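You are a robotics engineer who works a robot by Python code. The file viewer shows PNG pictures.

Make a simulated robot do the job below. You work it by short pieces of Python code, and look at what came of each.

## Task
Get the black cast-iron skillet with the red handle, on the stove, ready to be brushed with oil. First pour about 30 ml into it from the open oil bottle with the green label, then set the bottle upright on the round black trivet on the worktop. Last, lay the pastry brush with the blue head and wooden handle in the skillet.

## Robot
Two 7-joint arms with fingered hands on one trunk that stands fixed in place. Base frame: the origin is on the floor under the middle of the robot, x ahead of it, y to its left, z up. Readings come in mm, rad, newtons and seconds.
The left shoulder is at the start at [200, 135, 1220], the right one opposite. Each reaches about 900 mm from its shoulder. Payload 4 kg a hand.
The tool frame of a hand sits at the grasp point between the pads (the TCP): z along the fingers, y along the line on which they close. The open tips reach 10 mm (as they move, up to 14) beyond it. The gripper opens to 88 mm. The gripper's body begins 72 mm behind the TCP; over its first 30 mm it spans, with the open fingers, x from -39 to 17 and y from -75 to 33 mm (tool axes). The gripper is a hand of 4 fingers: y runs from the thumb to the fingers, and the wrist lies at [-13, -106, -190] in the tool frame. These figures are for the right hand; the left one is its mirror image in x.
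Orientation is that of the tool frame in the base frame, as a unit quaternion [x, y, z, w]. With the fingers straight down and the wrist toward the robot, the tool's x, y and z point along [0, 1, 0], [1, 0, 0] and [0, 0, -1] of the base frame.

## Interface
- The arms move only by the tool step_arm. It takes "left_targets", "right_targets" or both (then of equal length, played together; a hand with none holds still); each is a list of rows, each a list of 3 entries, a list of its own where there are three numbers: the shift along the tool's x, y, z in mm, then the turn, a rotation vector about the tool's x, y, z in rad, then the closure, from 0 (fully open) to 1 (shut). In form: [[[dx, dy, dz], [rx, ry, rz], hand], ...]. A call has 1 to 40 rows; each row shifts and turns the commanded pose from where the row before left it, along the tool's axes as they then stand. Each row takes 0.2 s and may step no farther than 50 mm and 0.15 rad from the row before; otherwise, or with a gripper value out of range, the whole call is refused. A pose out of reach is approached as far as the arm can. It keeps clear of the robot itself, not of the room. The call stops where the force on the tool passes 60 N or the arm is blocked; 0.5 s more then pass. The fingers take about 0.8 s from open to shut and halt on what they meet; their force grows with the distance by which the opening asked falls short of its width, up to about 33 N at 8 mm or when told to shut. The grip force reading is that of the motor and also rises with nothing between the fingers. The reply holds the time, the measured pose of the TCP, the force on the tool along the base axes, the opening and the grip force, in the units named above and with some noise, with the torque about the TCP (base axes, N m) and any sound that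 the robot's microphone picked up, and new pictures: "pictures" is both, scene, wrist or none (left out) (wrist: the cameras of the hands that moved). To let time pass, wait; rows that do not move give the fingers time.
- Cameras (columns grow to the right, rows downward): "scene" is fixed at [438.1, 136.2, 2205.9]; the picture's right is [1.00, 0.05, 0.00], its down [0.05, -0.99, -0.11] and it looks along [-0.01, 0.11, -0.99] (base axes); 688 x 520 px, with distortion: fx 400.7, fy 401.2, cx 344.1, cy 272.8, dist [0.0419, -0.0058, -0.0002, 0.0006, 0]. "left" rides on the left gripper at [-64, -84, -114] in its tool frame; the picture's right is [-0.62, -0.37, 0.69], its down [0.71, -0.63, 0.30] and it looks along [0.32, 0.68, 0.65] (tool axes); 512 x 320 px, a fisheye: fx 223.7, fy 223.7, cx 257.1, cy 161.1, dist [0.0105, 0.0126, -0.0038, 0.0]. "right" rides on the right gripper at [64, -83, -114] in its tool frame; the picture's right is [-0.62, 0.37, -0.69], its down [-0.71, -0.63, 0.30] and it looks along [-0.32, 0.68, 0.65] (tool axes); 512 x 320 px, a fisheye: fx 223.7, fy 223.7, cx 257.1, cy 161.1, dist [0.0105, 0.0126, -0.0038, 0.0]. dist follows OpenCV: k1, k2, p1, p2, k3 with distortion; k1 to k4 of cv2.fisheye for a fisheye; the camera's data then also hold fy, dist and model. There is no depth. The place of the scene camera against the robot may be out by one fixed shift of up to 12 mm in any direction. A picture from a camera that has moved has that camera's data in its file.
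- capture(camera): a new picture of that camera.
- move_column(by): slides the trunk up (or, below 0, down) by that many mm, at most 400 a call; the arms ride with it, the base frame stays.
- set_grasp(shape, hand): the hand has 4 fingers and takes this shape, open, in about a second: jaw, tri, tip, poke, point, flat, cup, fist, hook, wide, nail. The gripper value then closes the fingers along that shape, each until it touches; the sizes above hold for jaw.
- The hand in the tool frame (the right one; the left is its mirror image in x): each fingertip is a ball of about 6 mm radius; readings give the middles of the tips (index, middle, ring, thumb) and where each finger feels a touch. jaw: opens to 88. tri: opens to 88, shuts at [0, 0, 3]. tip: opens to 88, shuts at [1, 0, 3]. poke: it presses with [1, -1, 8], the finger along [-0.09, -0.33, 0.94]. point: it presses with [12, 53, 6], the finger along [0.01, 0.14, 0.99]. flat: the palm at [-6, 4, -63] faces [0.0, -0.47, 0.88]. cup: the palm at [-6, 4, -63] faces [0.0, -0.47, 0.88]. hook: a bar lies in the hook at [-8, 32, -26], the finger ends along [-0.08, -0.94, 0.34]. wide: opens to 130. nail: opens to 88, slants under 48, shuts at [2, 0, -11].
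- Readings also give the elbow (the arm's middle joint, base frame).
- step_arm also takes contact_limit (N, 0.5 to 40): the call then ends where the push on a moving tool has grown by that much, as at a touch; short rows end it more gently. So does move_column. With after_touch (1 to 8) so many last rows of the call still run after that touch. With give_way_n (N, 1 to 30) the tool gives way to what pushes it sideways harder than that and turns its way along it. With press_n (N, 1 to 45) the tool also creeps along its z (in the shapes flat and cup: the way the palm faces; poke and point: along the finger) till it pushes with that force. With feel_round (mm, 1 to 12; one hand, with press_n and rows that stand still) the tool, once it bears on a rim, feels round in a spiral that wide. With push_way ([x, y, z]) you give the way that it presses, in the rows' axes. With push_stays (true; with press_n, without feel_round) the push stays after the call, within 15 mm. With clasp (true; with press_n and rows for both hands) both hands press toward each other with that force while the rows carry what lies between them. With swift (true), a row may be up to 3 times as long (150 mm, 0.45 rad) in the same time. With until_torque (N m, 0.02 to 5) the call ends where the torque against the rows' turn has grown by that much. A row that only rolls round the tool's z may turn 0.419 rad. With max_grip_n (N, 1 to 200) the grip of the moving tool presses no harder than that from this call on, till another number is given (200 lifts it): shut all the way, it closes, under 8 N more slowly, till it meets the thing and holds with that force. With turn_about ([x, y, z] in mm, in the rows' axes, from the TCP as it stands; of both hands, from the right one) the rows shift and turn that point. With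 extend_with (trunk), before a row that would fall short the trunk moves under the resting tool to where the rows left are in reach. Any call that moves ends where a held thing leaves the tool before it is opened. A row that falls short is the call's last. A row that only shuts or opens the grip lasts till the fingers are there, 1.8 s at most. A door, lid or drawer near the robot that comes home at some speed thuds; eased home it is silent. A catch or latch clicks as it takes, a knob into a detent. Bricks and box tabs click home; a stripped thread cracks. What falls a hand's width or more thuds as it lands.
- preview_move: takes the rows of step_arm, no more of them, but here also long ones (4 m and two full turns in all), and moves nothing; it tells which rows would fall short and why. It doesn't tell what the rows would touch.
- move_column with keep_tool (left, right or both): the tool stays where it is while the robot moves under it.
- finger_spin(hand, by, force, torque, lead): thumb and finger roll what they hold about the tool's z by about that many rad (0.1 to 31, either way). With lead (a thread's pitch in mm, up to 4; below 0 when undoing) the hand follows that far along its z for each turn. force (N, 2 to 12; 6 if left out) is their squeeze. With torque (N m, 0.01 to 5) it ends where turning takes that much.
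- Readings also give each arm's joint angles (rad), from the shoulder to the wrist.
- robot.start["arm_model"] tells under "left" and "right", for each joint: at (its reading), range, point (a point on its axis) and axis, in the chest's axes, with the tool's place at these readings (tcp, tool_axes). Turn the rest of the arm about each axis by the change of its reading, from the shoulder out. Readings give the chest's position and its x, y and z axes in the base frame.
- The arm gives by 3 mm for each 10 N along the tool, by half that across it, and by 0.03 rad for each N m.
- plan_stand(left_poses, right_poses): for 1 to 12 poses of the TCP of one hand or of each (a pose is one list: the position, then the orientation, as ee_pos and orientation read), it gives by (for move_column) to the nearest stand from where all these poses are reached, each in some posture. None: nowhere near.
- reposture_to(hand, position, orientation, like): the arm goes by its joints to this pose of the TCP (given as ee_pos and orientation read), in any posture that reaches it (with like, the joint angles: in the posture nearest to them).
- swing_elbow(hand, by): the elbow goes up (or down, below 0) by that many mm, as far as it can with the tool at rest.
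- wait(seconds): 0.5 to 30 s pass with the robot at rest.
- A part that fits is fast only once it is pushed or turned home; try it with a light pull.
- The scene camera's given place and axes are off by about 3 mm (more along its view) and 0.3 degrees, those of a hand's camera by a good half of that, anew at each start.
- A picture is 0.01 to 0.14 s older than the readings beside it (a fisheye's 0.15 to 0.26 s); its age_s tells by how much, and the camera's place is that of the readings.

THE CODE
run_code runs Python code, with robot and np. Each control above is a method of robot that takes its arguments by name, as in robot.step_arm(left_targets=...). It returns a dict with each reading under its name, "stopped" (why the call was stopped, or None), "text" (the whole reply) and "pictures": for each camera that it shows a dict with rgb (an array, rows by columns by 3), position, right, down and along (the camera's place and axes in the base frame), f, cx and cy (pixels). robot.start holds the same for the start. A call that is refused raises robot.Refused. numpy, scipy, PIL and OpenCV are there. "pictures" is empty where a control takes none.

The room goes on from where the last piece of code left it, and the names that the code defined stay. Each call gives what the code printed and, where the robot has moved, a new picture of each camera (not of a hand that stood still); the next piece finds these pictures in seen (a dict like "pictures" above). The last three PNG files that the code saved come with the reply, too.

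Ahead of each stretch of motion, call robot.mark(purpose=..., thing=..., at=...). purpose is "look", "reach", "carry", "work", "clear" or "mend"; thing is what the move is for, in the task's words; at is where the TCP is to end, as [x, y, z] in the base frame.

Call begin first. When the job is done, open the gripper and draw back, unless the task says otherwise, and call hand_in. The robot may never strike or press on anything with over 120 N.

Request:
begin()

```text
The code runs in /workdir/runs/start0.
clock: 0.0
left_ee_pos: [394.1, 475.3, 1259.5]
left_orientation: [0.706, 0.708, 0.0, 0.0]
left_ft_force: [0.0, 0.4, 1.1]
left_wrist_torque: [0.0, -0.04, 0.05]
left_grip_width: 87.3
left_grasp_force: 0.1
left_shape: jaw
left_fingertips: [[-4.8, 49.4, 0.9], [8.7, 50.2, 3.2], [23.2, 50.8, 0.8], [0.1, -49.8, 1.0]]
left_joint angles: [1.131, 0.086, -0.209, 2.002, 0.771, 1.037, -1.738]
left_elbow: [223.1, 198.0, 1577.0]
right_ee_pos: [587.0, -233.6, 1213.5]
right_orientation: [0.707, 0.707, -0.001, 0.0]
right_ft_force: [-0.5, -0.4, 0.0]
right_wrist_torque: [0.01, 0.01, -0.02]
right_grip_width: 87.7
right_grasp_force: 0.1
right_shape: jaw
right_fingertips: [[5.4, 49.0, 1.6], [-9.3, 49.8, 3.4], [-23.7, 49.8, 0.2], [0.3, -50.5, 1.0]]
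right_joint angles: [0.344, -0.012, -0.033, 2.281, 0.719, 0.344, -0.997]
right_elbow: [230.8, -147.4, 1581.3]
trunk travel left (down, up): [-675.0, 95.0]
chest position: [202.0, 0.6, 1218.8]
chest axes: [[1.0, 0.0004, -0.0011], [-0.0004, 1.0, -0.0002], [0.0011, 0.0002, 1.0]]
at 0 s; pictures: scene, right, left
```

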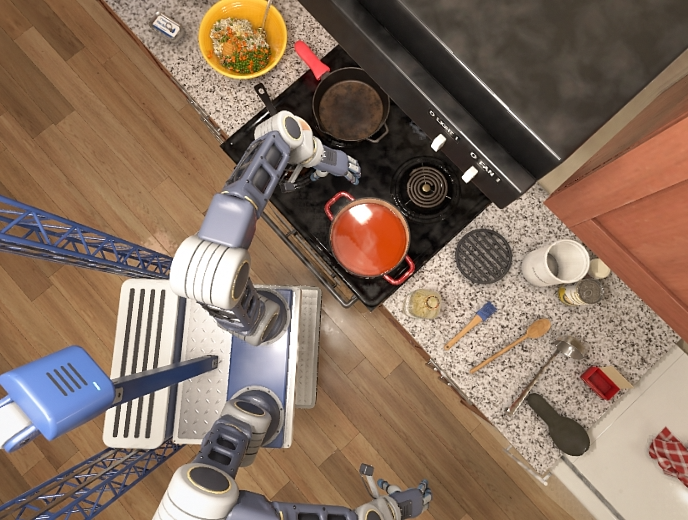

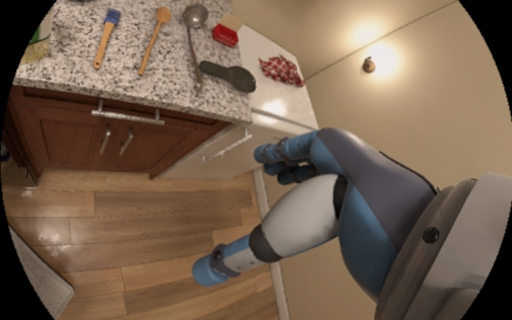

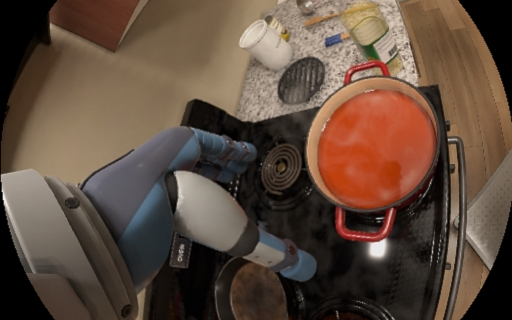

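```python
import cv2, json
from PIL import Image
S=robot.start
print(S.keys())
for k,p in S['pictures'].items():
    print(k,{a:(b if a!='rgb' else b.shape) for a,b in p.items()})
print(json.dumps(S['arm_model'],default=lambda o:np.asarray(o).tolist()))
def crop(pic,x0,y0,x1,y1,s,name,grid=True):
    im=pic['rgb'][y0:y1,x0:x1]
    im=cv2.resize(im,None,fx=s,fy=s,interpolation=cv2.INTER_CUBIC)
    im=np.ascontiguousarray(im)
    if grid:
        st=10 if s>=6 else 20
        for x in range((x0//st+1)*st,x1,st):
            X=int((x-x0+0.5)*s); cv2.line(im,(X,0),(X,8),(255,255,0),1); cv2.putText(im,str(x),(X-12,20),cv2.FONT_HERSHEY_SIMPLEX,0.38,(255,255,0),1)
        for y in range((y0//st+1)*st,y1,st):
            Y=int((y-y0+0.5)*s); cv2.line(im,(0,Y),(8,Y),(255,255,0),1); cv2.putText(im,str(y),(10,Y+4),cv2.FONT_HERSHEY_SIMPLEX,0.38,(255,255,0),1)
    Image.fromarray(im).save(name)
P0=S['pictures']
crop(P0['scene'],380,200,640,440,4,'a.png')
crop(P0['left'],230,0,460,150,5,'b.png')
crop(P0['right'],0,0,260,140,4,'c.png')
```

```text
dict_keys(['stopped', 'text', 'clock', 'left_ee_pos', 'left_orientation', 'left_ft_force', 'left_wrist_torque', 'left_grip_width', 'left_grasp_force', 'left_shape', 'left_fingertips', 'left_joint angles', 'left_elbow', 'right_ee_pos', 'right_orientation', 'right_ft_force', 'right_wrist_torque', 'right_grip_width', 'right_grasp_force', 'right_shape', 'right_fingertips', 'right_joint angles', 'right_elbow', 'trunk travel left (down, up)', 'chest position', 'chest axes', 'pictures', 'arm_model'])
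scene {'position': array([ 438.1,  136.2, 2205.9]), 'right': array([0.9989, 0.0462, 0.    ]), 'down': array([ 0.0459, -0.9924, -0.1142]), 'along': array([-0.0053,  0.1141, -0.9935]), 'f': 400.7, 'cx': 344.1, 'cy': 272.8, 'fy': 401.2, 'dist': array([ 0.0419, -0.0058, -0.0002,  0.0006,  0.    ]), 'model': 'radial', 'age_s': 0.1, 'rgb': (520, 688, 3)}
right {'position': array([ 504.3, -168.1, 1327.4]), 'right': array([ 0.3697, -0.6203,  0.6917]), 'down': array([-0.6307, -0.7142, -0.3034]), 'along': array([ 0.6822, -0.3241, -0.6554]), 'f': 223.7, 'cx': 257.1, 'cy': 161.1, 'fy': 223.7, 'dist': array([ 0.0105,  0.0126, -0.0038,  0.    ]), 'model': 'fisheye', 'age_s': 0.21, 'rgb': (320, 512, 3)}
left {'position': array([ 311.6,  412.2, 1374.5]), 'right': array([-0.3687, -0.6199, -0.6927]), 'down': array([-0.6298,  0.7146, -0.3043]), 'along': array([ 0.6837,  0.3241, -0.6539]), 'f': 223.7, 'cx': 257.1, 'cy': 161.1, 'fy': 223.7, 'dist': array([ 0.0105,  0.0126, -0.0038,  0.    ]), 'model': 'fisheye', 'age_s': 0.237, 'rgb': (320, 512, 3)}
{"left": {"at": [1.13028, 0.08639, -0.20874, 2.00242, 0.77144, 1.03585, -1.73835], "range": [[-2.16421, 2.16421], [-1.46608, 2.05949], [-2.56563, 2.56563], [0.03491, 2.56563], [-2.86234, 2.86234], [-2.00713, 2.00713], [-3.00197, 3.00197]], "point": [[-1.1, 134.8, -149.5], [-1.3, 134.8, 0.5], [2.6, 143.2, 108.2], [20.0, 198.8, 356.5], [44.4, 303.2, 338.2], [86.2, 487.6, 231.1], [128.4, 487.6, 175.2]], "axis": [[-0.0011, -0.0002, 1.0], [-0.9046, 0.4263, -0.0009], [-0.0357, -0.0779, -0.9963], [-0.973, 0.2303, 0.0169], [-0.1923, -0.8485, 0.4931], [-0.7867, -0.1671, -0.5943], [-0.6027, -0.0004, 0.798]], "slides": [false, false, false, false, false, false, false], "tcp": [192.4, 475.1, 41.4], "tool_axes": [[-0.0005, 1.0, 0.0002], [1.0, 0.0005, 0.0011],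 [0.0011, 0.0002, -1.0]]}, "right": {"at": [0.34418, -0.01274, -0.03351, 2.2808, 0.7189, 0.34296, -0.99641], "range": [[-2.16421, 2.16421], [-1.46608, 2.05949], [-2.56563, 2.56563], [0.03491, 2.56563], [-2.86234, 2.86234], [-2.00713, 2.00713], [-3.00197, 3.00197]], "point": [[-1.1, -135.2, -149.5], [-1.3, -135.2, 0.5], [-2.7, -134.8, 108.6], [28.4, -147.4, 361.3], [123.5, -185.0, 324.1], [278.5, -246.4, 184.7], [320.7, -246.4, 128.9]], "axis": [[0.0011, 0.0002, -1.0], [0.3374, 0.9414, 0.0005], [-0.013, 0.0041, 0.9999], [0.3687, 0.9295, 0.001], [0.7133, -0.2823, -0.6415], [0.67, 0.5432, 0.506], [0.6026, 0.0001, -0.798]], "slides": [false, false, false, false, false, false, false], "tcp": [384.6, -233.7, -5.0], "tool_axes": [[0.0, 1.0, 0.0001], [1.0, 0.0, 0.001], [0.001, 0.0001, -1.0]]}}
at 0 s; pictures: a.png, b.png, c.png
```

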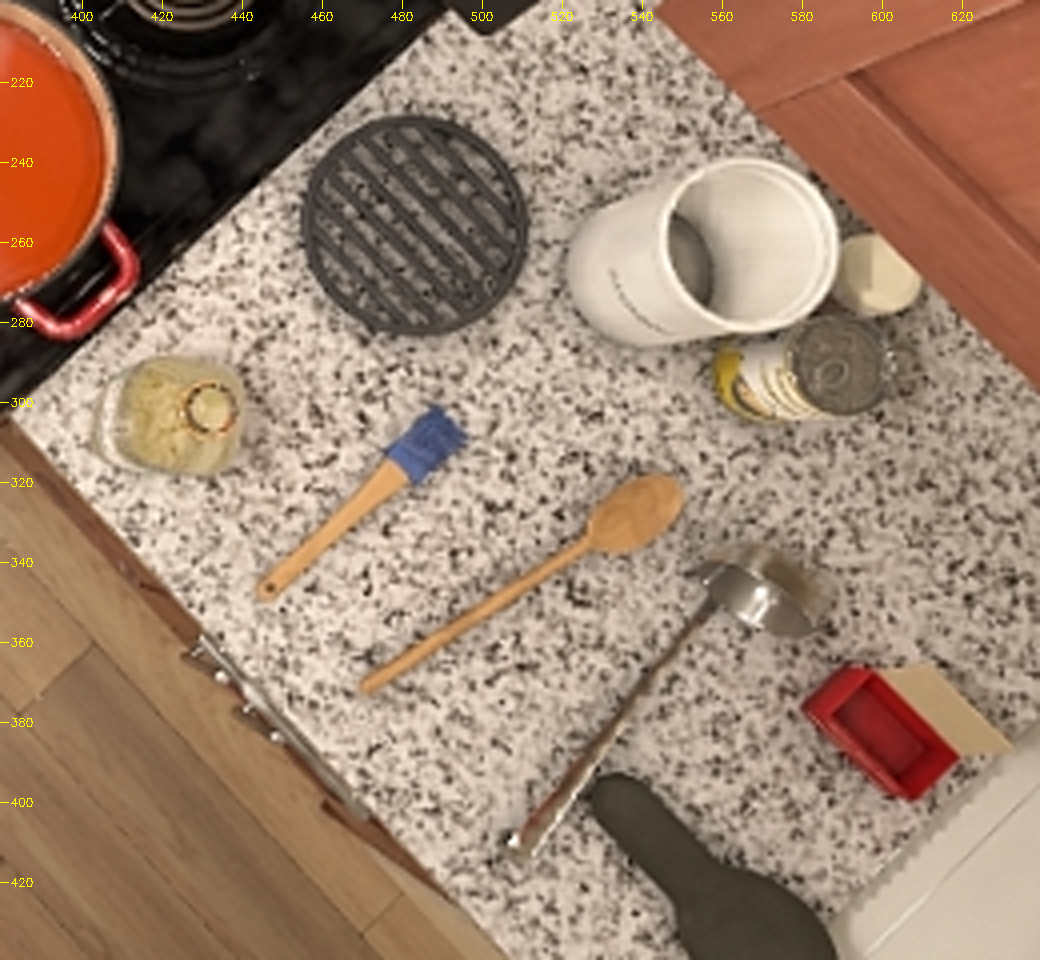

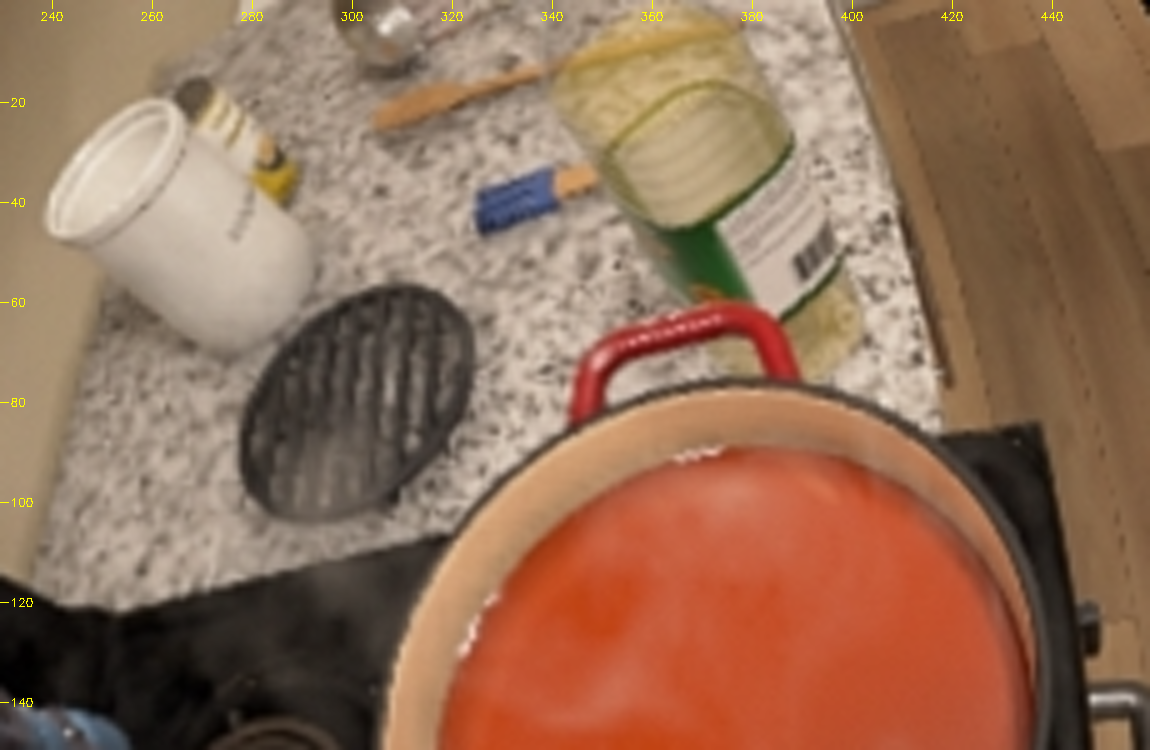

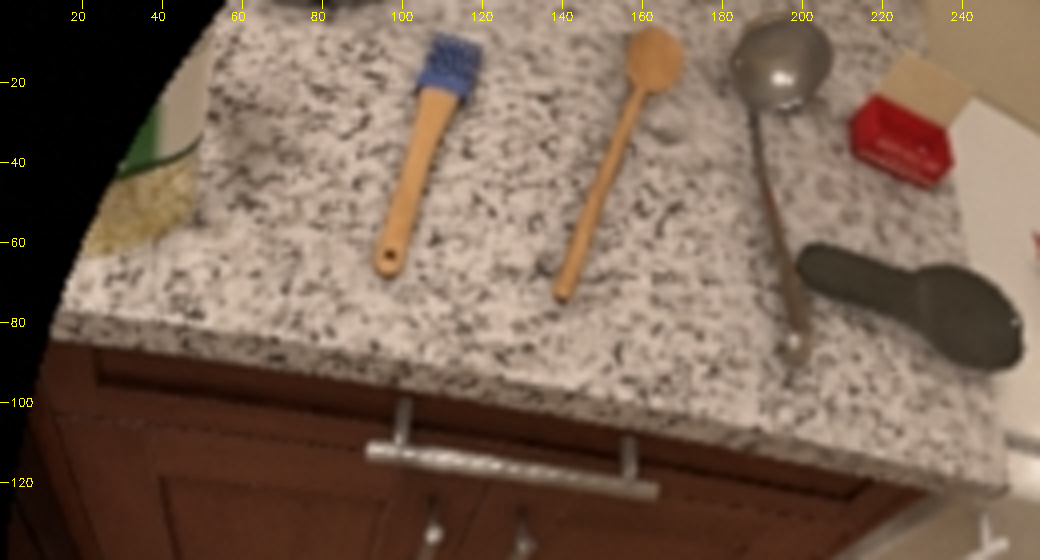

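```python
from scipy.spatial.transform import Rotation as Rot
from scipy.optimize import least_squares
def Kmat(p): return np.array([[p['f'],0,p['cx']],[0,p['fy'],p['cy']],[0,0,1.]])
def ray(p,u,v):
    pt=np.array([[[u,v]]],float)
    if p['model']=='fisheye':
        xd=(u-p['cx'])/p['f']; yd=(v-p['cy'])/p['fy']; td=np.hypot(xd,yd); k=p['dist']; t=td
        for _ in range(20): t=td/(1+k[0]*t**2+k[1]*t**4+k[2]*t**6+k[3]*t**8)
        c=np.array([np.sin(t)*xd/max(td,1e-9),np.sin(t)*yd/max(td,1e-9),np.cos(t)])
    else:
        n=cv2.undistortPoints(pt,Kmat(p),np.array(p['dist']))[0,0]; c=np.array([n[0],n[1],1])
    d=c[0]*p['right']+c[1]*p['down']+c[2]*p['along']
    return np.array(p['position'],float),d/np.linalg.norm(d)
def proj(p,X):
    X=np.atleast_2d(X).astype(float)-p['position']
    c=np.stack([X@p['right'],X@p['down'],X@p['along']],1)
    if p['model']=='fisheye':
        r=np.hypot(c[:,0],c[:,1]); t=np.arctan2(r,c[:,2]); k=p['dist']
        td=t*(1+k[0]*t**2+k[1]*t**4+k[2]*t**6+k[3]*t**8)
        return np.stack([p['cx']+p['f']*td*c[:,0]/np.maximum(r,1e-9),p['cy']+p['fy']*td*c[:,1]/np.maximum(r,1e-9)],1)
    uv,_=cv2.projectPoints(c,np.zeros(3),np.zeros(3),Kmat(p),np.array(p['dist']))
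    return uv[:,0]
def onz(p,u,v,z):
    o,d=ray(p,u,v); return o+d*(z-o[2])/d[2]
def tri(*obs):
    A=np.zeros((3,3)); b=np.zeros(3); R=[]
    for p,u,v in obs:
        o,d=ray(p,u,v); M=np.eye(3)-np.outer(d,d); A+=M; b+=M@o; R.append((o,M))
    X=np.linalg.solve(A,b)
    return X.round(1),[round(np.linalg.norm(M@(X-o)),1) for o,M in R]
np.set_printoptions(suppress=True,precision=3,linewidth=160)
sc,L,R_=P0['scene'],P0['left'],P0['right']
print('brush hole',tri((sc,447,346.2),(R_,96.8,63.2)))
print('spoon end',tri((sc,470.2,371),(R_,139.8,73.5)))
print('spoon tip',tri((sc,549.5,321.5),(R_,164.5,6),(L,304.2,24.3)))
print('brush tip',tri((sc,492.3,304.5),(R_,114,8.5),(L,324.8,42)))
print('brush ferrule',tri((sc,478.8,316.3),(R_,109,21.7),(L,340.7,36)))
print('trivet',tri((sc,483.3,255.8),(L,301,79.5)))
crop(sc,280,20,420,160,7,'a.png')
crop(P0['left'],180,220,340,320,7,'b.png')
crop(sc,395,275,455,335,16,'c.png')
```

```text
brush hole (array([761.1,  69.1, 919.9]), [np.float64(5.1), np.float64(5.1)])
spoon end (array([837. ,  -3.4, 913. ]), [np.float64(4.7), np.float64(4.7)])
spoon tip (array([1074.1,  166.6,  926.5]), [np.float64(9.6), np.float64(10.5), np.float64(2.5)])
brush tip (array([901.3, 207.2, 925.7]), [np.float64(4.6), np.float64(6.4), np.float64(3.4)])
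brush ferrule (array([859.1, 166.8, 926.5]), [np.float64(3.7), np.float64(6.4), np.float64(3.4)])
trivet (array([876.4, 358.9, 922.8]), [np.float64(0.3), np.float64(0.3)])
at 0 s; pictures: a.png, b.png, c.png
```

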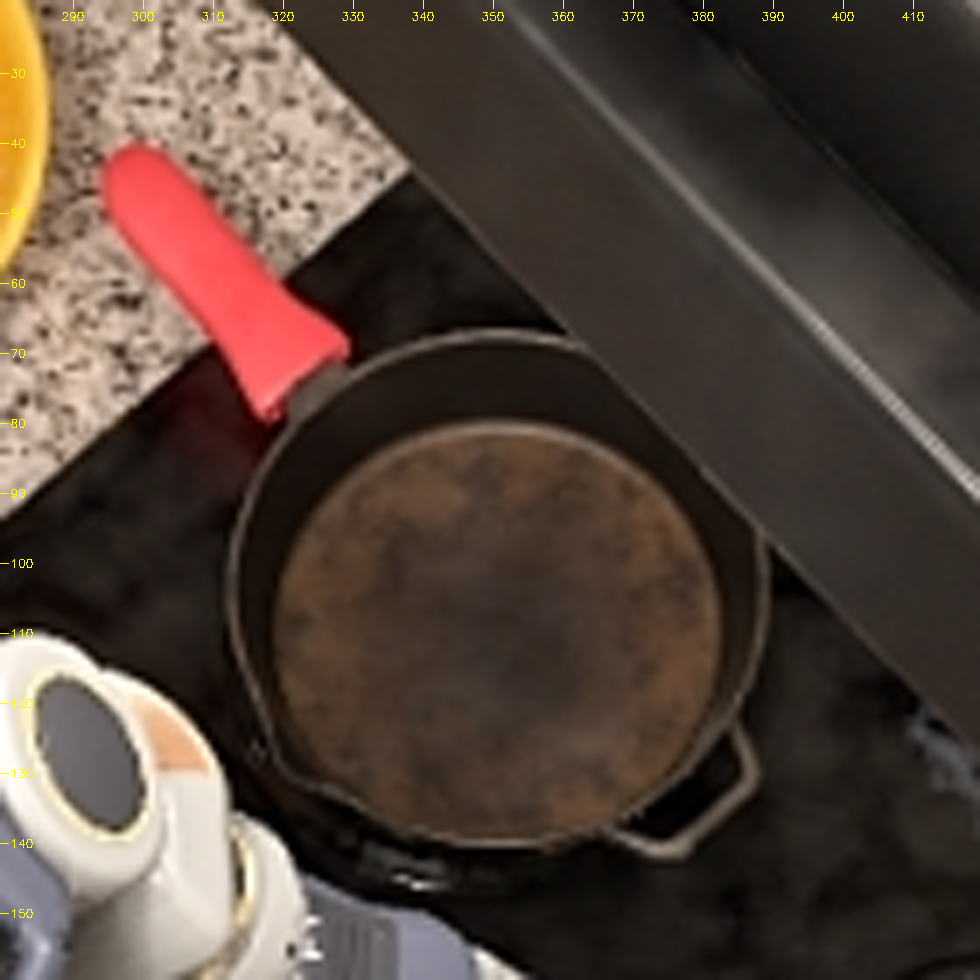

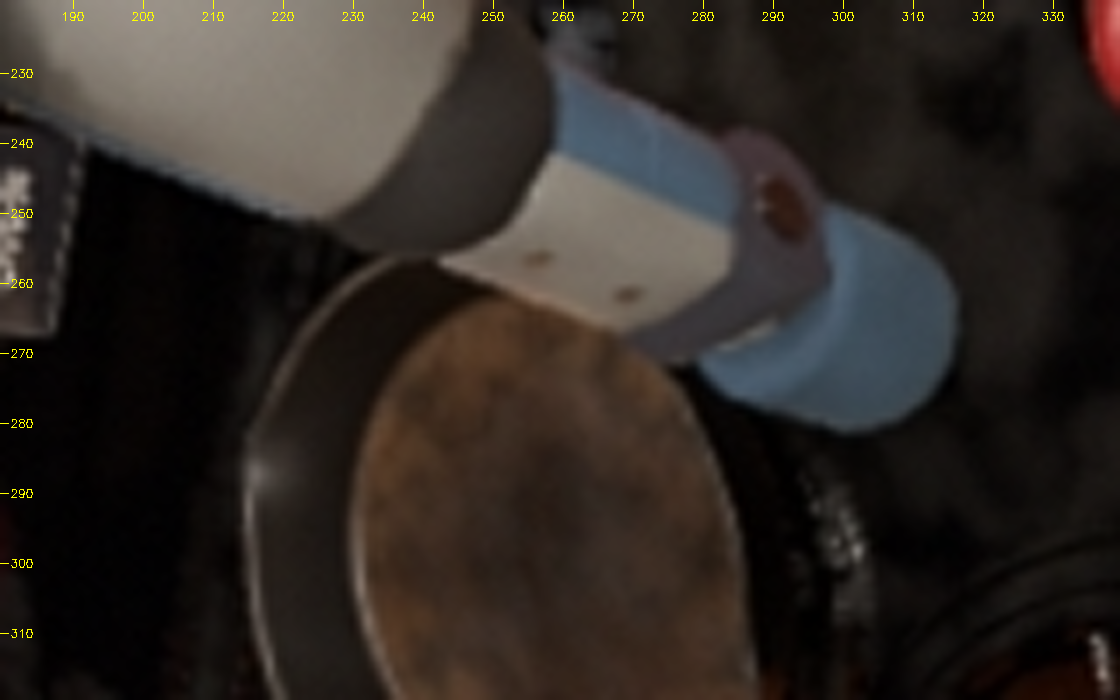

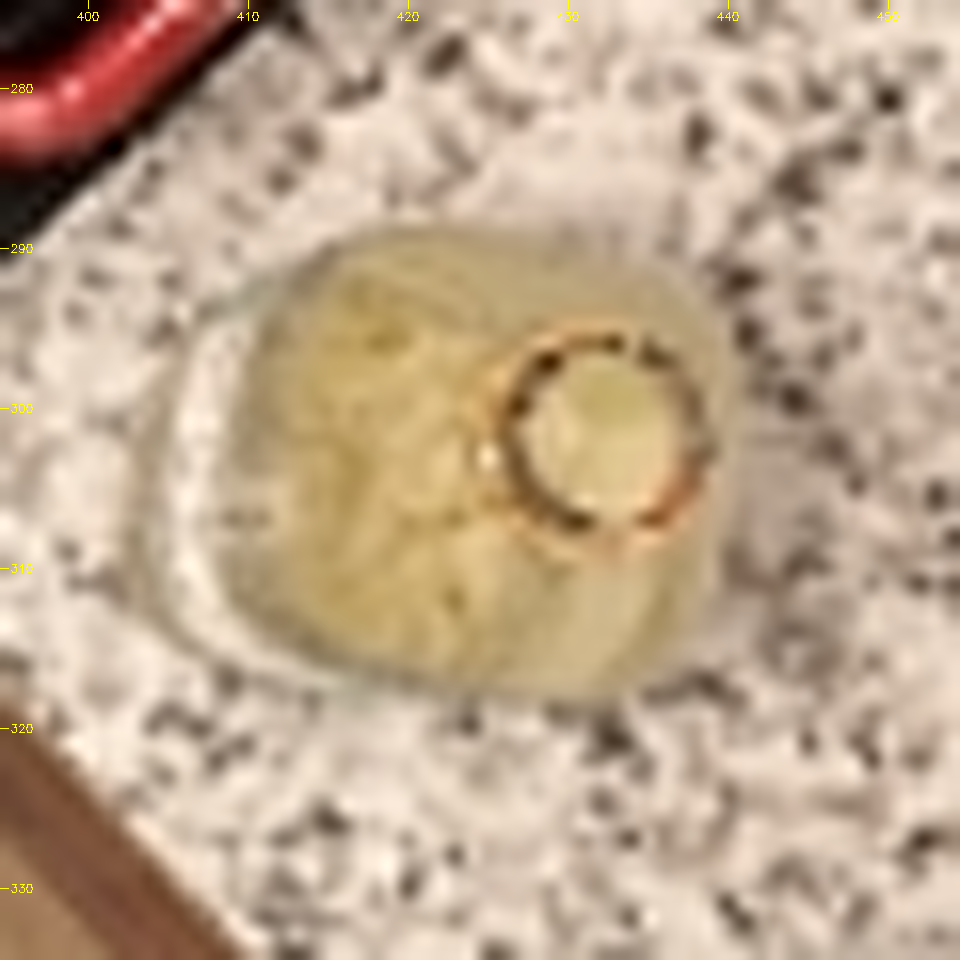

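```python
def avgcap(cam,n=6):
    ims=[];p=None
    for i in range(n):
        r=robot.capture(camera=cam); p=dict(r['pictures'][cam]); ims.append(p['rgb'].astype(float))
    p['rgb']=np.clip(np.mean(ims,0),0,255).astype(np.uint8); return p
A0={c:avgcap(c,6) for c in ['scene','left','right']}
for c in A0: print(c,A0[c]['position'],A0[c]['along'])
for s in [1,1,3,3,10,10]:
    r=robot.wait(seconds=s); print(s,r['left_ft_force'],r['left_wrist_torque'])
print(r['text'])
crop(A0['left'],325,0,425,90,10,'a.png')
crop(A0['left'],0,0,512,320,2,'b.png')
crop(A0['scene'],200,0,688,330,2,'c.png')
```

```text
scene [ 438.1  136.2 2205.9] [-0.005  0.114 -0.994]
left [ 311.6  412.2 1374.5] [ 0.684  0.324 -0.654]
right [ 504.3 -168.1 1327.4] [ 0.682 -0.324 -0.655]
1 [0.8, -0.5, -0.3] [0.01, -0.02, -0.03]
1 [0.5, -0.3, 0.3] [0.01, 0.0, 0.0]
3 [0.5, 0.4, 0.9] [0.0, 0.01, -0.02]
3 [-0.9, 0.1, -0.7] [0.01, 0.03, -0.03]
10 [-0.9, -0.7, 0.4] [-0.04, 0.02, 0.01]
10 [0.1, -0.3, 0.7] [0.01, 0.01, 0.0]
clock: 28.0
left_ee_pos: [394.6, 475.4, 1259.8]
left_orientation: [0.707, 0.707, 0.0, 0.0]
left_ft_force: [0.1, -0.3, 0.7]
left_mean force: [0.03, -0.02, -0.09]
left_wrist_torque: [0.01, 0.01, 0.0]
left_grip_width: 87.3
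left_grasp_force: 0.1
left_shape: jaw
left_fingertips: [[-4.8, 49.4, 0.9], [8.7, 50.2, 3.2], [23.2, 50.8, 0.8], [0.1, -49.8, 1.0]]
left_joint angles: [1.129, 0.087, -0.208, 2.0, 0.77, 1.037, -1.737]
left_elbow: [223.1, 198.0, 1577.0]
right_ee_pos: [587.2, -233.7, 1213.7]
right_orientation: [0.707, 0.707, -0.001, 0.0]
right_ft_force: [0.4, -0.2, -0.5]
right_mean force: [-0.07, 0.04, -0.03]
right_wrist_torque: [0.01, -0.02, 0.01]
right_grip_width: 87.7
right_grasp_force: 0.0
right_shape: jaw
right_fingertips: [[5.4, 49.0, 1.6], [-9.3, 49.8, 3.4], [-23.7, 49.8, 0.2], [0.3, -50.5, 1.0]]
right_joint angles: [0.344, -0.012, -0.033, 2.279, 0.714, 0.344, -0.99]
right_elbow: [230.8, -147.4, 1581.3]
trunk travel left (down, up): [-675.0, 95.0]
chest position: [202.0, 0.5, 1218.8]
chest axes: [[1.0, 0.0, -0.0011], [0.0, 1.0, -0.0002], [0.0011, 0.0002, 1.0]]
at 28 s; pictures: scene, a.png, b.png, c.png
```

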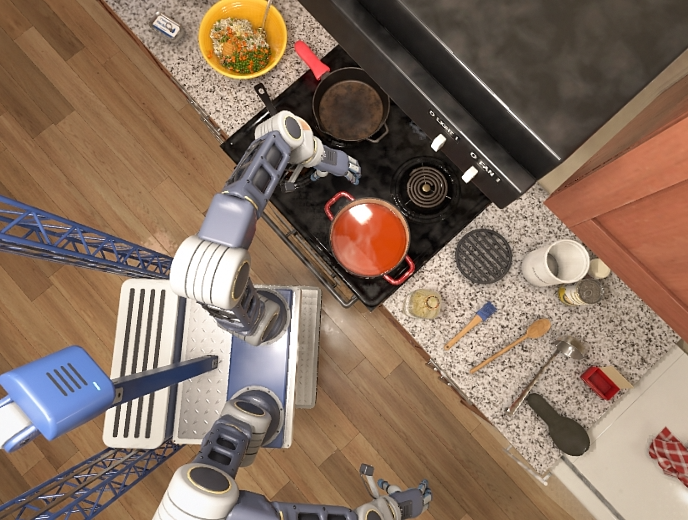

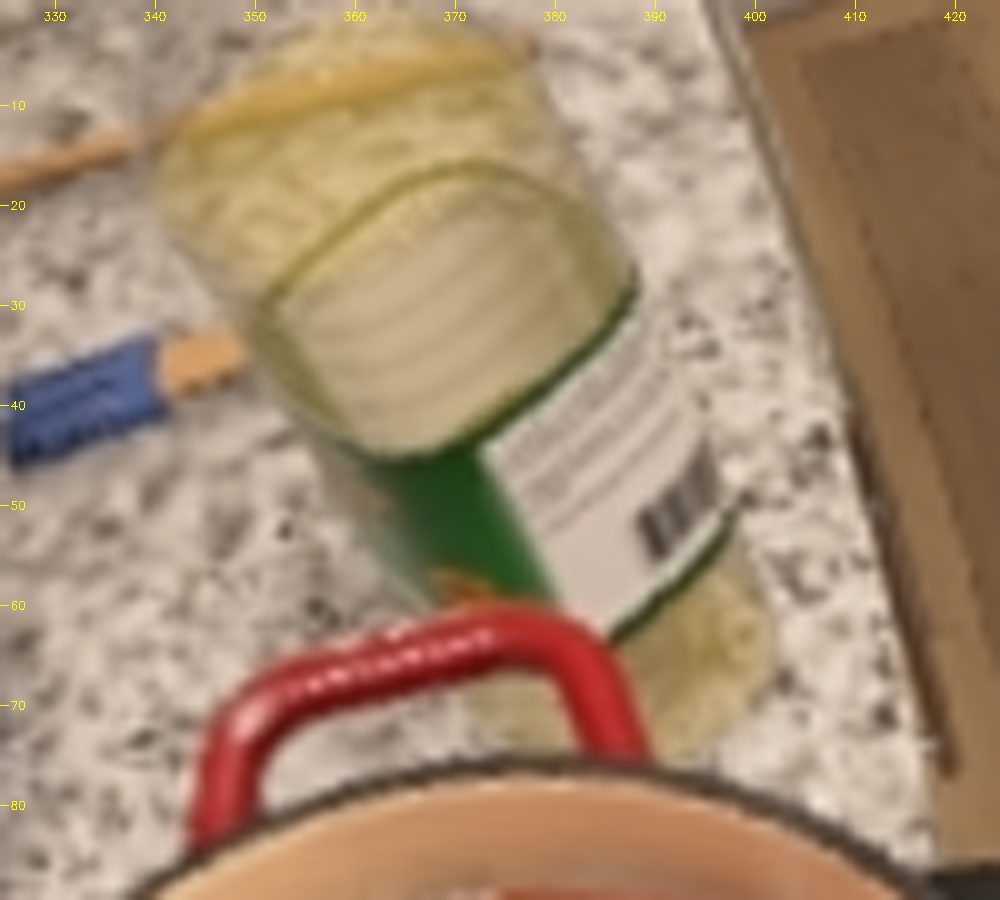

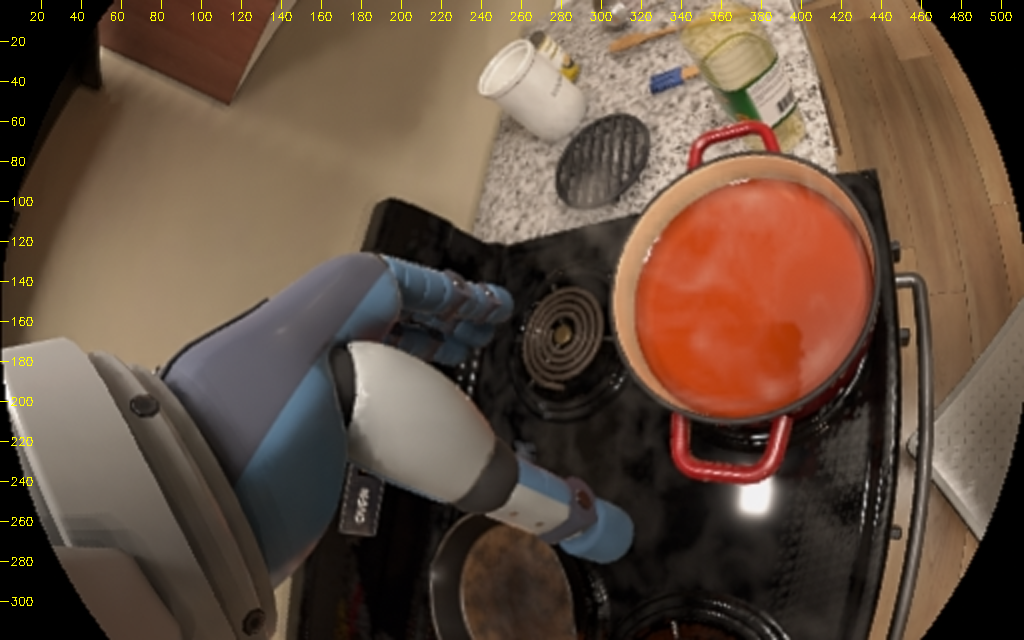

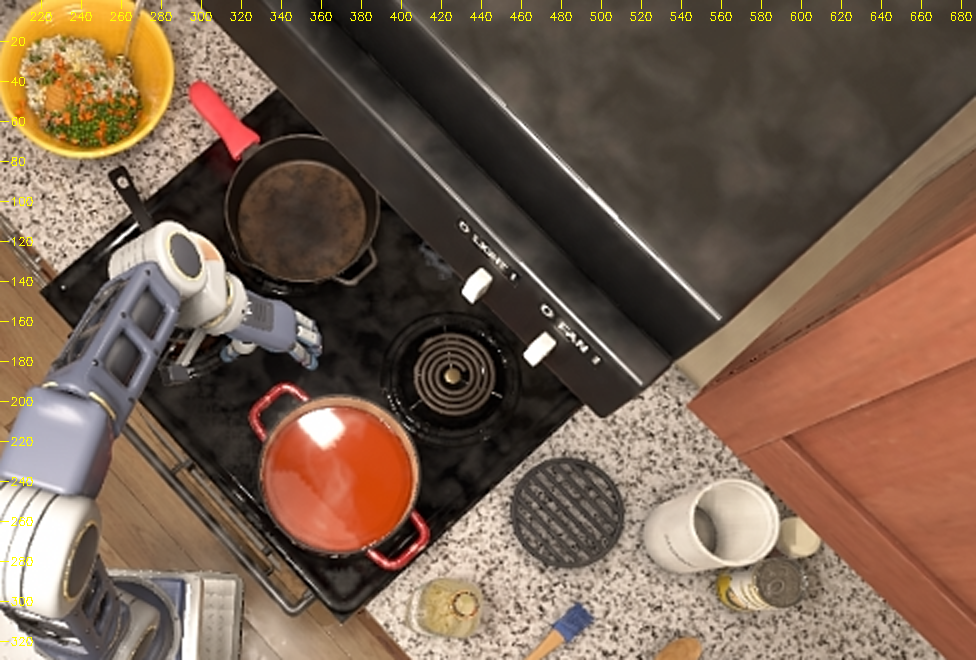

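```python
def rectify(p,x0,x1,y0,y1,z,res=1.0):
    xs=np.arange(x0,x1,res); ys=np.arange(y1,y0,-res)
    X,Y=np.meshgrid(xs,ys); pts=np.stack([X.ravel(),Y.ravel(),np.full(X.size,z)],1)
    uv=proj(p,pts).astype(np.float32)
    return cv2.remap(p['rgb'],uv[:,0].reshape(X.shape),uv[:,1].reshape(X.shape),cv2.INTER_CUBIC)
def gridim(im,x0,y1,res,step=50):
    im=np.ascontiguousarray(im.copy()); h,w=im.shape[:2]
    for x in range(int(np.ceil(x0/step)*step),int(x0+w*res),step):
        X=int((x-x0)/res); cv2.line(im,(X,0),(X,10),(0,255,255),1); cv2.putText(im,str(x),(X-12,22),cv2.FONT_HERSHEY_SIMPLEX,0.38,(0,255,255),1)
        for y in range(int(np.floor(y1/step)*step),int(y1-h*res),-step):
            Y=int((y1-y)/res); cv2.drawMarker(im,(X,Y),(0,255,255),cv2.MARKER_CROSS,5,1)
    for y in range(int(np.floor(y1/step)*step),int(y1-h*res),-step):
        Y=int((y1-y)/res); cv2.putText(im,str(y),(2,Y+4),cv2.FONT_HERSHEY_SIMPLEX,0.38,(0,255,255),1)
    return im
ims=[gridim(rectify(A0[c],580,1130,-100,500,915,1.0),580,500,1.0) for c in ['scene','left','right']]
Image.fromarray(np.hstack(ims)).save('a.png')
```

```text
at 28 s; pictures: a.png
```

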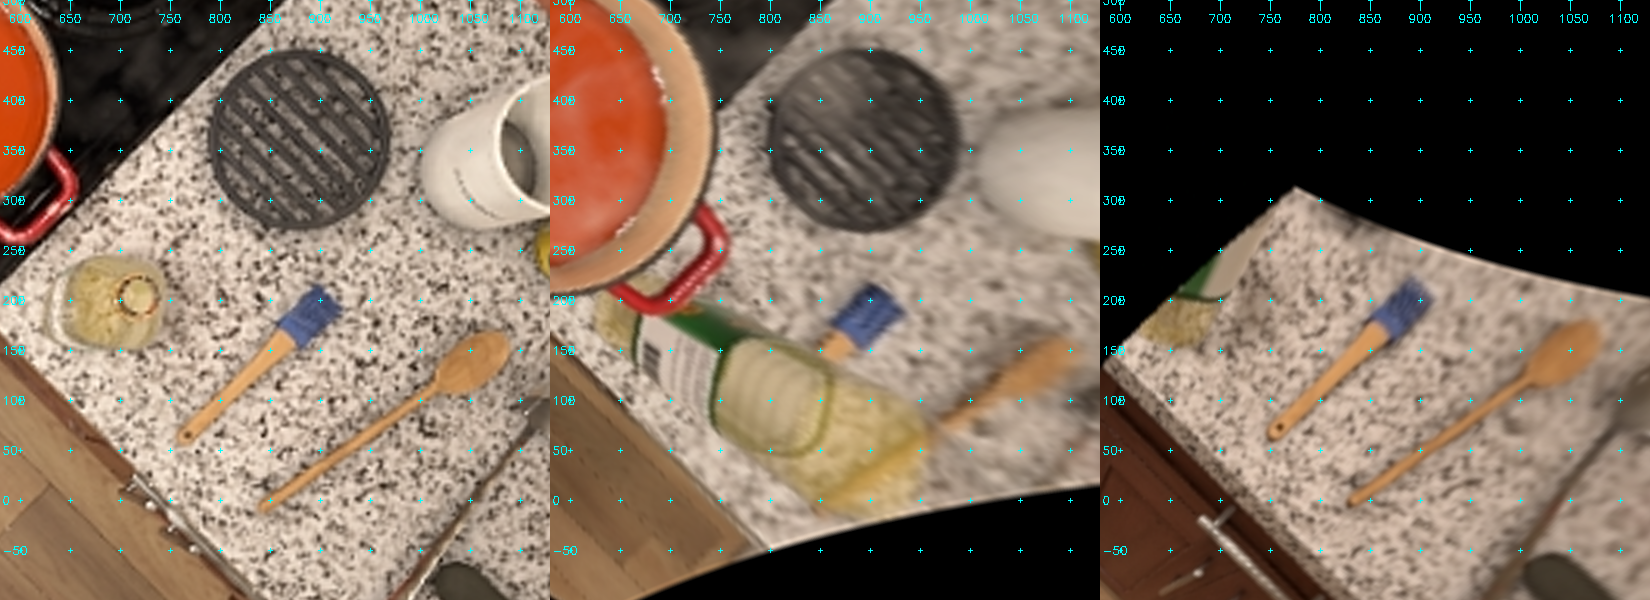

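```python
def gray(im): return cv2.cvtColor(im,cv2.COLOR_RGB2GRAY).astype(np.float32)
def match(pa,pb,pts,z,h=30,sr=22,blur=2.0):
    out=[]
    for (x,y) in pts:
        a=cv2.GaussianBlur(gray(rectify(pa,x-h-sr,x+h+sr,y-h-sr,y+h+sr,z)),(0,0),blur)
        b=cv2.GaussianBlur(gray(rectify(pb,x-h,x+h,y-h,y+h,z)),(0,0),blur*0.6)
        if b.min()<5: continue
        m=cv2.matchTemplate(a,b,cv2.TM_CCOEFF_NORMED); _,mx,_,(i,j)=cv2.minMaxLoc(m)
        if 0<i<2*sr and 0<j<2*sr:
            di=0.5*(m[j,i-1]-m[j,i+1])/(m[j,i-1]-2*m[j,i]+m[j,i+1]); dj=0.5*(m[j-1,i]-m[j+1,i])/(m[j-1,i]-2*m[j,i]+m[j+1,i])
            out.append((x,y,i+di-sr,-(j+dj-sr),mx))
    return np.array(out)
ptsR=[(700,110),(720,90),(760,140),(770,200),(810,210),(800,20),(850,70),(900,110),(950,150),(960,200),(900,-20),(940,10),(880,-60),(1000,50)]
mR=match(A0['scene'],A0['right'],ptsR,915,h=25); print(mR)
ptsL=[(660,110),(700,60),(740,20),(790,250),(830,235),(950,240),(970,200),(880,490),(930,490),(980,450),(950,540),(1010,450)]
mL=match(A0['scene'],A0['left'],ptsL,915,h=22,blur=3); print(mL)
```

```text
[[ 700.     110.      10.287   -1.757    0.974]
 [ 720.      90.      10.542   -1.9      0.972]
 [ 760.     140.      11.098   -1.367    0.979]
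 [ 770.     200.      11.2     -0.654    0.984]
 [ 810.     210.      11.736   -0.821    0.98 ]
 [ 800.      20.      11.88    -2.851    0.982]
 [ 850.      70.      12.534   -2.205    0.969]
 [ 900.     110.      13.401   -1.816    0.959]
 [ 950.     150.      13.625   -1.425    0.91 ]
 [ 960.     200.      14.035   -1.257    0.894]
 [ 900.     -20.      13.736   -3.711    0.975]
 [ 940.      10.      14.412   -3.349    0.97 ]
 [ 880.     -60.      13.57    -4.326    0.972]
 [1000.      50.      15.175   -3.106    0.919]]
[[ 660.     110.       0.126   -4.266    0.868]
 [ 700.      60.       0.907   -3.062    0.973]
 [ 740.      20.       0.143   -1.573    0.959]
 [ 790.     250.      -0.955   -3.073    0.963]
 [ 830.     235.      -1.408   -2.936    0.947]
 [ 950.     240.      -3.552   -2.117    0.886]
 [ 970.     200.      -2.915   -2.132    0.939]
 [ 880.     490.      -0.94    -4.28     0.985]
 [ 930.     490.      -3.032   -4.025    0.915]
 [ 980.     450.      -3.634   -3.554    0.901]
 [ 950.     540.      -8.674  -15.239    0.481]
 [1010.     450.      -4.186   -3.767    0.931]]
at 28 s; pictures: none, as the robot has not moved
```

```python
def adj(p,dp=(0,0,0),dr=(0,0,0)):
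    q=dict(p); M=Rot.from_rotvec(dr).as_matrix()
    q['position']=np.array(p['position'])+np.array(dp)
    for k in ['right','down','along']: q[k]=M@p[k]
    return q
obs=[]
for m,c in [(mR,'right'),(mL,'left')]:
    for x,y,dx,dy,s in m:
        if s>0.88: obs.append((c,proj(A0[c],[x,y,915])[0],proj(A0['scene'],[x+dx,y+dy,915])[0]))
def res(v):
    z=v[0]; cs=adj(A0['scene'],v[1:4],v[4:7]); cc={'right':adj(A0['right'],v[7:10],v[10:13]),'left':adj(A0['left'],v[13:16],v[16:19])}
    r=[]
    for c,a,b in obs: r+=list((onz(cc[c],*a,z)-onz(cs,*b,z))[:2]/0.7)
    r+=list(v[1:4]/6)+list(v[4:7]/0.003)+list(v[7:10]/1.2)+list(v[10:13]/0.003)+list(v[13:16]/1.2)+list(v[16:19]/0.003)
    return np.array(r)
v0=np.zeros(19); v0[0]=915
s=least_squares(res,v0,x_scale=[1]+[1]*3+[.001]*3+[1]*3+[.001]*3+[1]*3+[.001]*3); v=s.x
print(v[0],v[1:4],v[4:7]*1000,v[7:10],v[10:13]*1000,v[13:16],v[16:19]*1000); print(np.sqrt(np.diag(np.linalg.inv(s.jac.T@s.jac)))[:4], np.std(s.fun))
ZT=v[0]; SCdp,SCdr=v[1:4].copy(),v[4:7].copy()
SC=adj(A0['scene'],SCdp,SCdr); RC=adj(A0['right'],v[7:10],v[10:13]); LC=adj(A0['left'],v[13:16],v[16:19])
print('brush hole',tri((SC,447,346.2),(RC,96.8,63.2)))
print('spoon end',tri((SC,470.2,371),(RC,139.8,73.5)))
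print('brush tip',tri((SC,492.3,304.5),(RC,114,8.5),(LC,324.8,42)))
print('brush ferrule',tri((SC,478.8,316.3),(RC,109,21.7),(LC,340.7,36)))
print('trivet',tri((SC,483.3,255.8),(LC,301,79.5)))
print('burner',tri((SC,426,187.5),(LC,281.5,167.5)))
for z in [1100,1150,1180,1200,1220]: print('mouth',z,onz(SC,432.3,301.7,z), np.linalg.norm(onz(SC,432.3,295.6,z)-onz(SC,432.3,307.8,z)))
```

```text
911.2794149745781 [-3.743  1.495 -2.25 ] [ 2.393  1.486 -0.795] [ 0.747 -0.024  1.401] [-1.412 -2.45  -2.115] [-0.598 -0.035 -1.311] [1.39  8.007 0.44 ]
[2.238 3.021 3.213 3.446] 0.5810174349608622
brush hole (array([759.5,  71. , 919.4]), [np.float64(0.1), np.float64(0.1)])
spoon end (array([833.6,  -2.1, 915.8]), [np.float64(0.6), np.float64(0.6)])
brush tip (array([899.6, 208.9, 922.1]), [np.float64(0.7), np.float64(0.8), np.float64(0.8)])
brush ferrule (array([857.3, 168.5, 923.1]), [np.float64(0.6), np.float64(0.5), np.float64(0.3)])
trivet (array([870.7, 361.6, 919.1]), [np.float64(2.2), np.float64(2.2)])
burner (array([680.3, 578.6, 930.1]), [np.float64(0.6), np.float64(0.6)])
mouth 1100 [ 672.135  198.442 1100.   ] 33.36282449844463
mouth 1150 [ 661.362  195.69  1150.   ] 31.85134757025403
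mouth 1180 [ 654.899  194.039 1180.   ] 30.94446141333963
mouth 1200 [ 650.59   192.938 1200.   ] 30.339870642063346
mouth 1220 [ 646.281  191.837 1220.   ] 29.73527987078709
at 28 s; pictures: none, as the robot has not moved
```

```python
def sq(cx,cy,a,th,n,z,N=200,b=None):
    t=np.linspace(0,2*np.pi,N,endpoint=False); b=a if b is None else b
    r=(np.abs(np.cos(t)/a)**n+np.abs(np.sin(t)/b)**n)**(-1/n)
    return np.stack([cx+r*np.cos(t+th),cy+r*np.sin(t+th),np.full(N,z)],1)
def sqd(P,cx,cy,a,th,n,b=None):
    b=a if b is None else b
    d=P[:2]-[cx,cy]; c,s=np.cos(th),np.sin(th); u=c*d[0]+s*d[1]; w=-s*d[0]+c*d[1]
    return ((abs(u/a)**n+abs(w/b)**n)**(1/n)-1)*a
top=[(350.3,31.3),(355.5,25.5),(361.5,20),(367.5,16.7),(372,15.8),(378.5,17.7),(384.5,21.7),(388,27),(385.5,31.7),(379.5,37.3),(372.5,42.3),(364.5,45.3),(358.5,43.5),(353.5,38.5)]
botL=[(385.7,63),(392.5,57.5),(398,51)]
botR=[(29.5,43.7),(37,42),(44.5,38.5),(49,35)]
def res(v):
    cx,cy,a,b,th,n,z1,z0,zm=v
    r=[sqd(onz(LC,*p,z1),cx,cy,a,th,n,b) for p in top]
    r+=[sqd(onz(LC,*p,z0),cx,cy,a,th,n,b) for p in botL]
    r+=[sqd(onz(RC,*p,z0),cx,cy,a,th,n,b) for p in botR]
    r+=list(onz(SC,432.3,301.7,zm)[:2]-[cx,cy])
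    return np.array(r)
s=least_squares(res,[660,195,38,38,0,3,1040,960,1170]); print(s.x, s.fun); BV=s.x
def draw(p,curves,x0,y0,x1,y1,s,name=None,cols=None):
    im=np.ascontiguousarray(cv2.resize(p['rgb'][y0:y1,x0:x1],None,fx=s,fy=s,interpolation=cv2.INTER_CUBIC))
    for i,c in enumerate(curves):
        uv=(proj(p,c)-[x0,y0]+0.5)*s
        col=(0,255,255) if cols is None else cols[i]
        if len(uv)==1: cv2.drawMarker(im,tuple(int(a) for a in uv[0]),col,cv2.MARKER_CROSS,10,1)
        else: cv2.polylines(im,[uv.round().astype(np.int32)],len(uv)>2,col,1,cv2.LINE_AA)
    if name: Image.fromarray(im).save(name)
    return im
cx,cy,a,b,th,n,z1,z0,zm=BV
cur=[sq(cx,cy,a,th,n,z,b=b) for z in (ZT,z0,z1,1090)]+[sq(cx,cy,15,0,2,zm)]
draw(SC,cur,395,275,455,335,14,'a.png'); draw(LC,cur,325,0,425,90,9,'b.png'); draw(RC,cur,0,0,90,90,9,'c.png')
```

```text
[ 656.362  192.957   39.337   39.528   -0.237    3.444 1043.787  969.448 1174.829] [-0.574 -0.602  1.357  0.27   0.06   0.097 -0.557 -0.273 -0.238  0.609  0.067  0.608  0.707 -1.512 -0.385 -0.747  0.327  0.146  1.242 -0.611  0.009 -0.349
  1.366]
at 28 s; pictures: a.png, b.png, c.png
```

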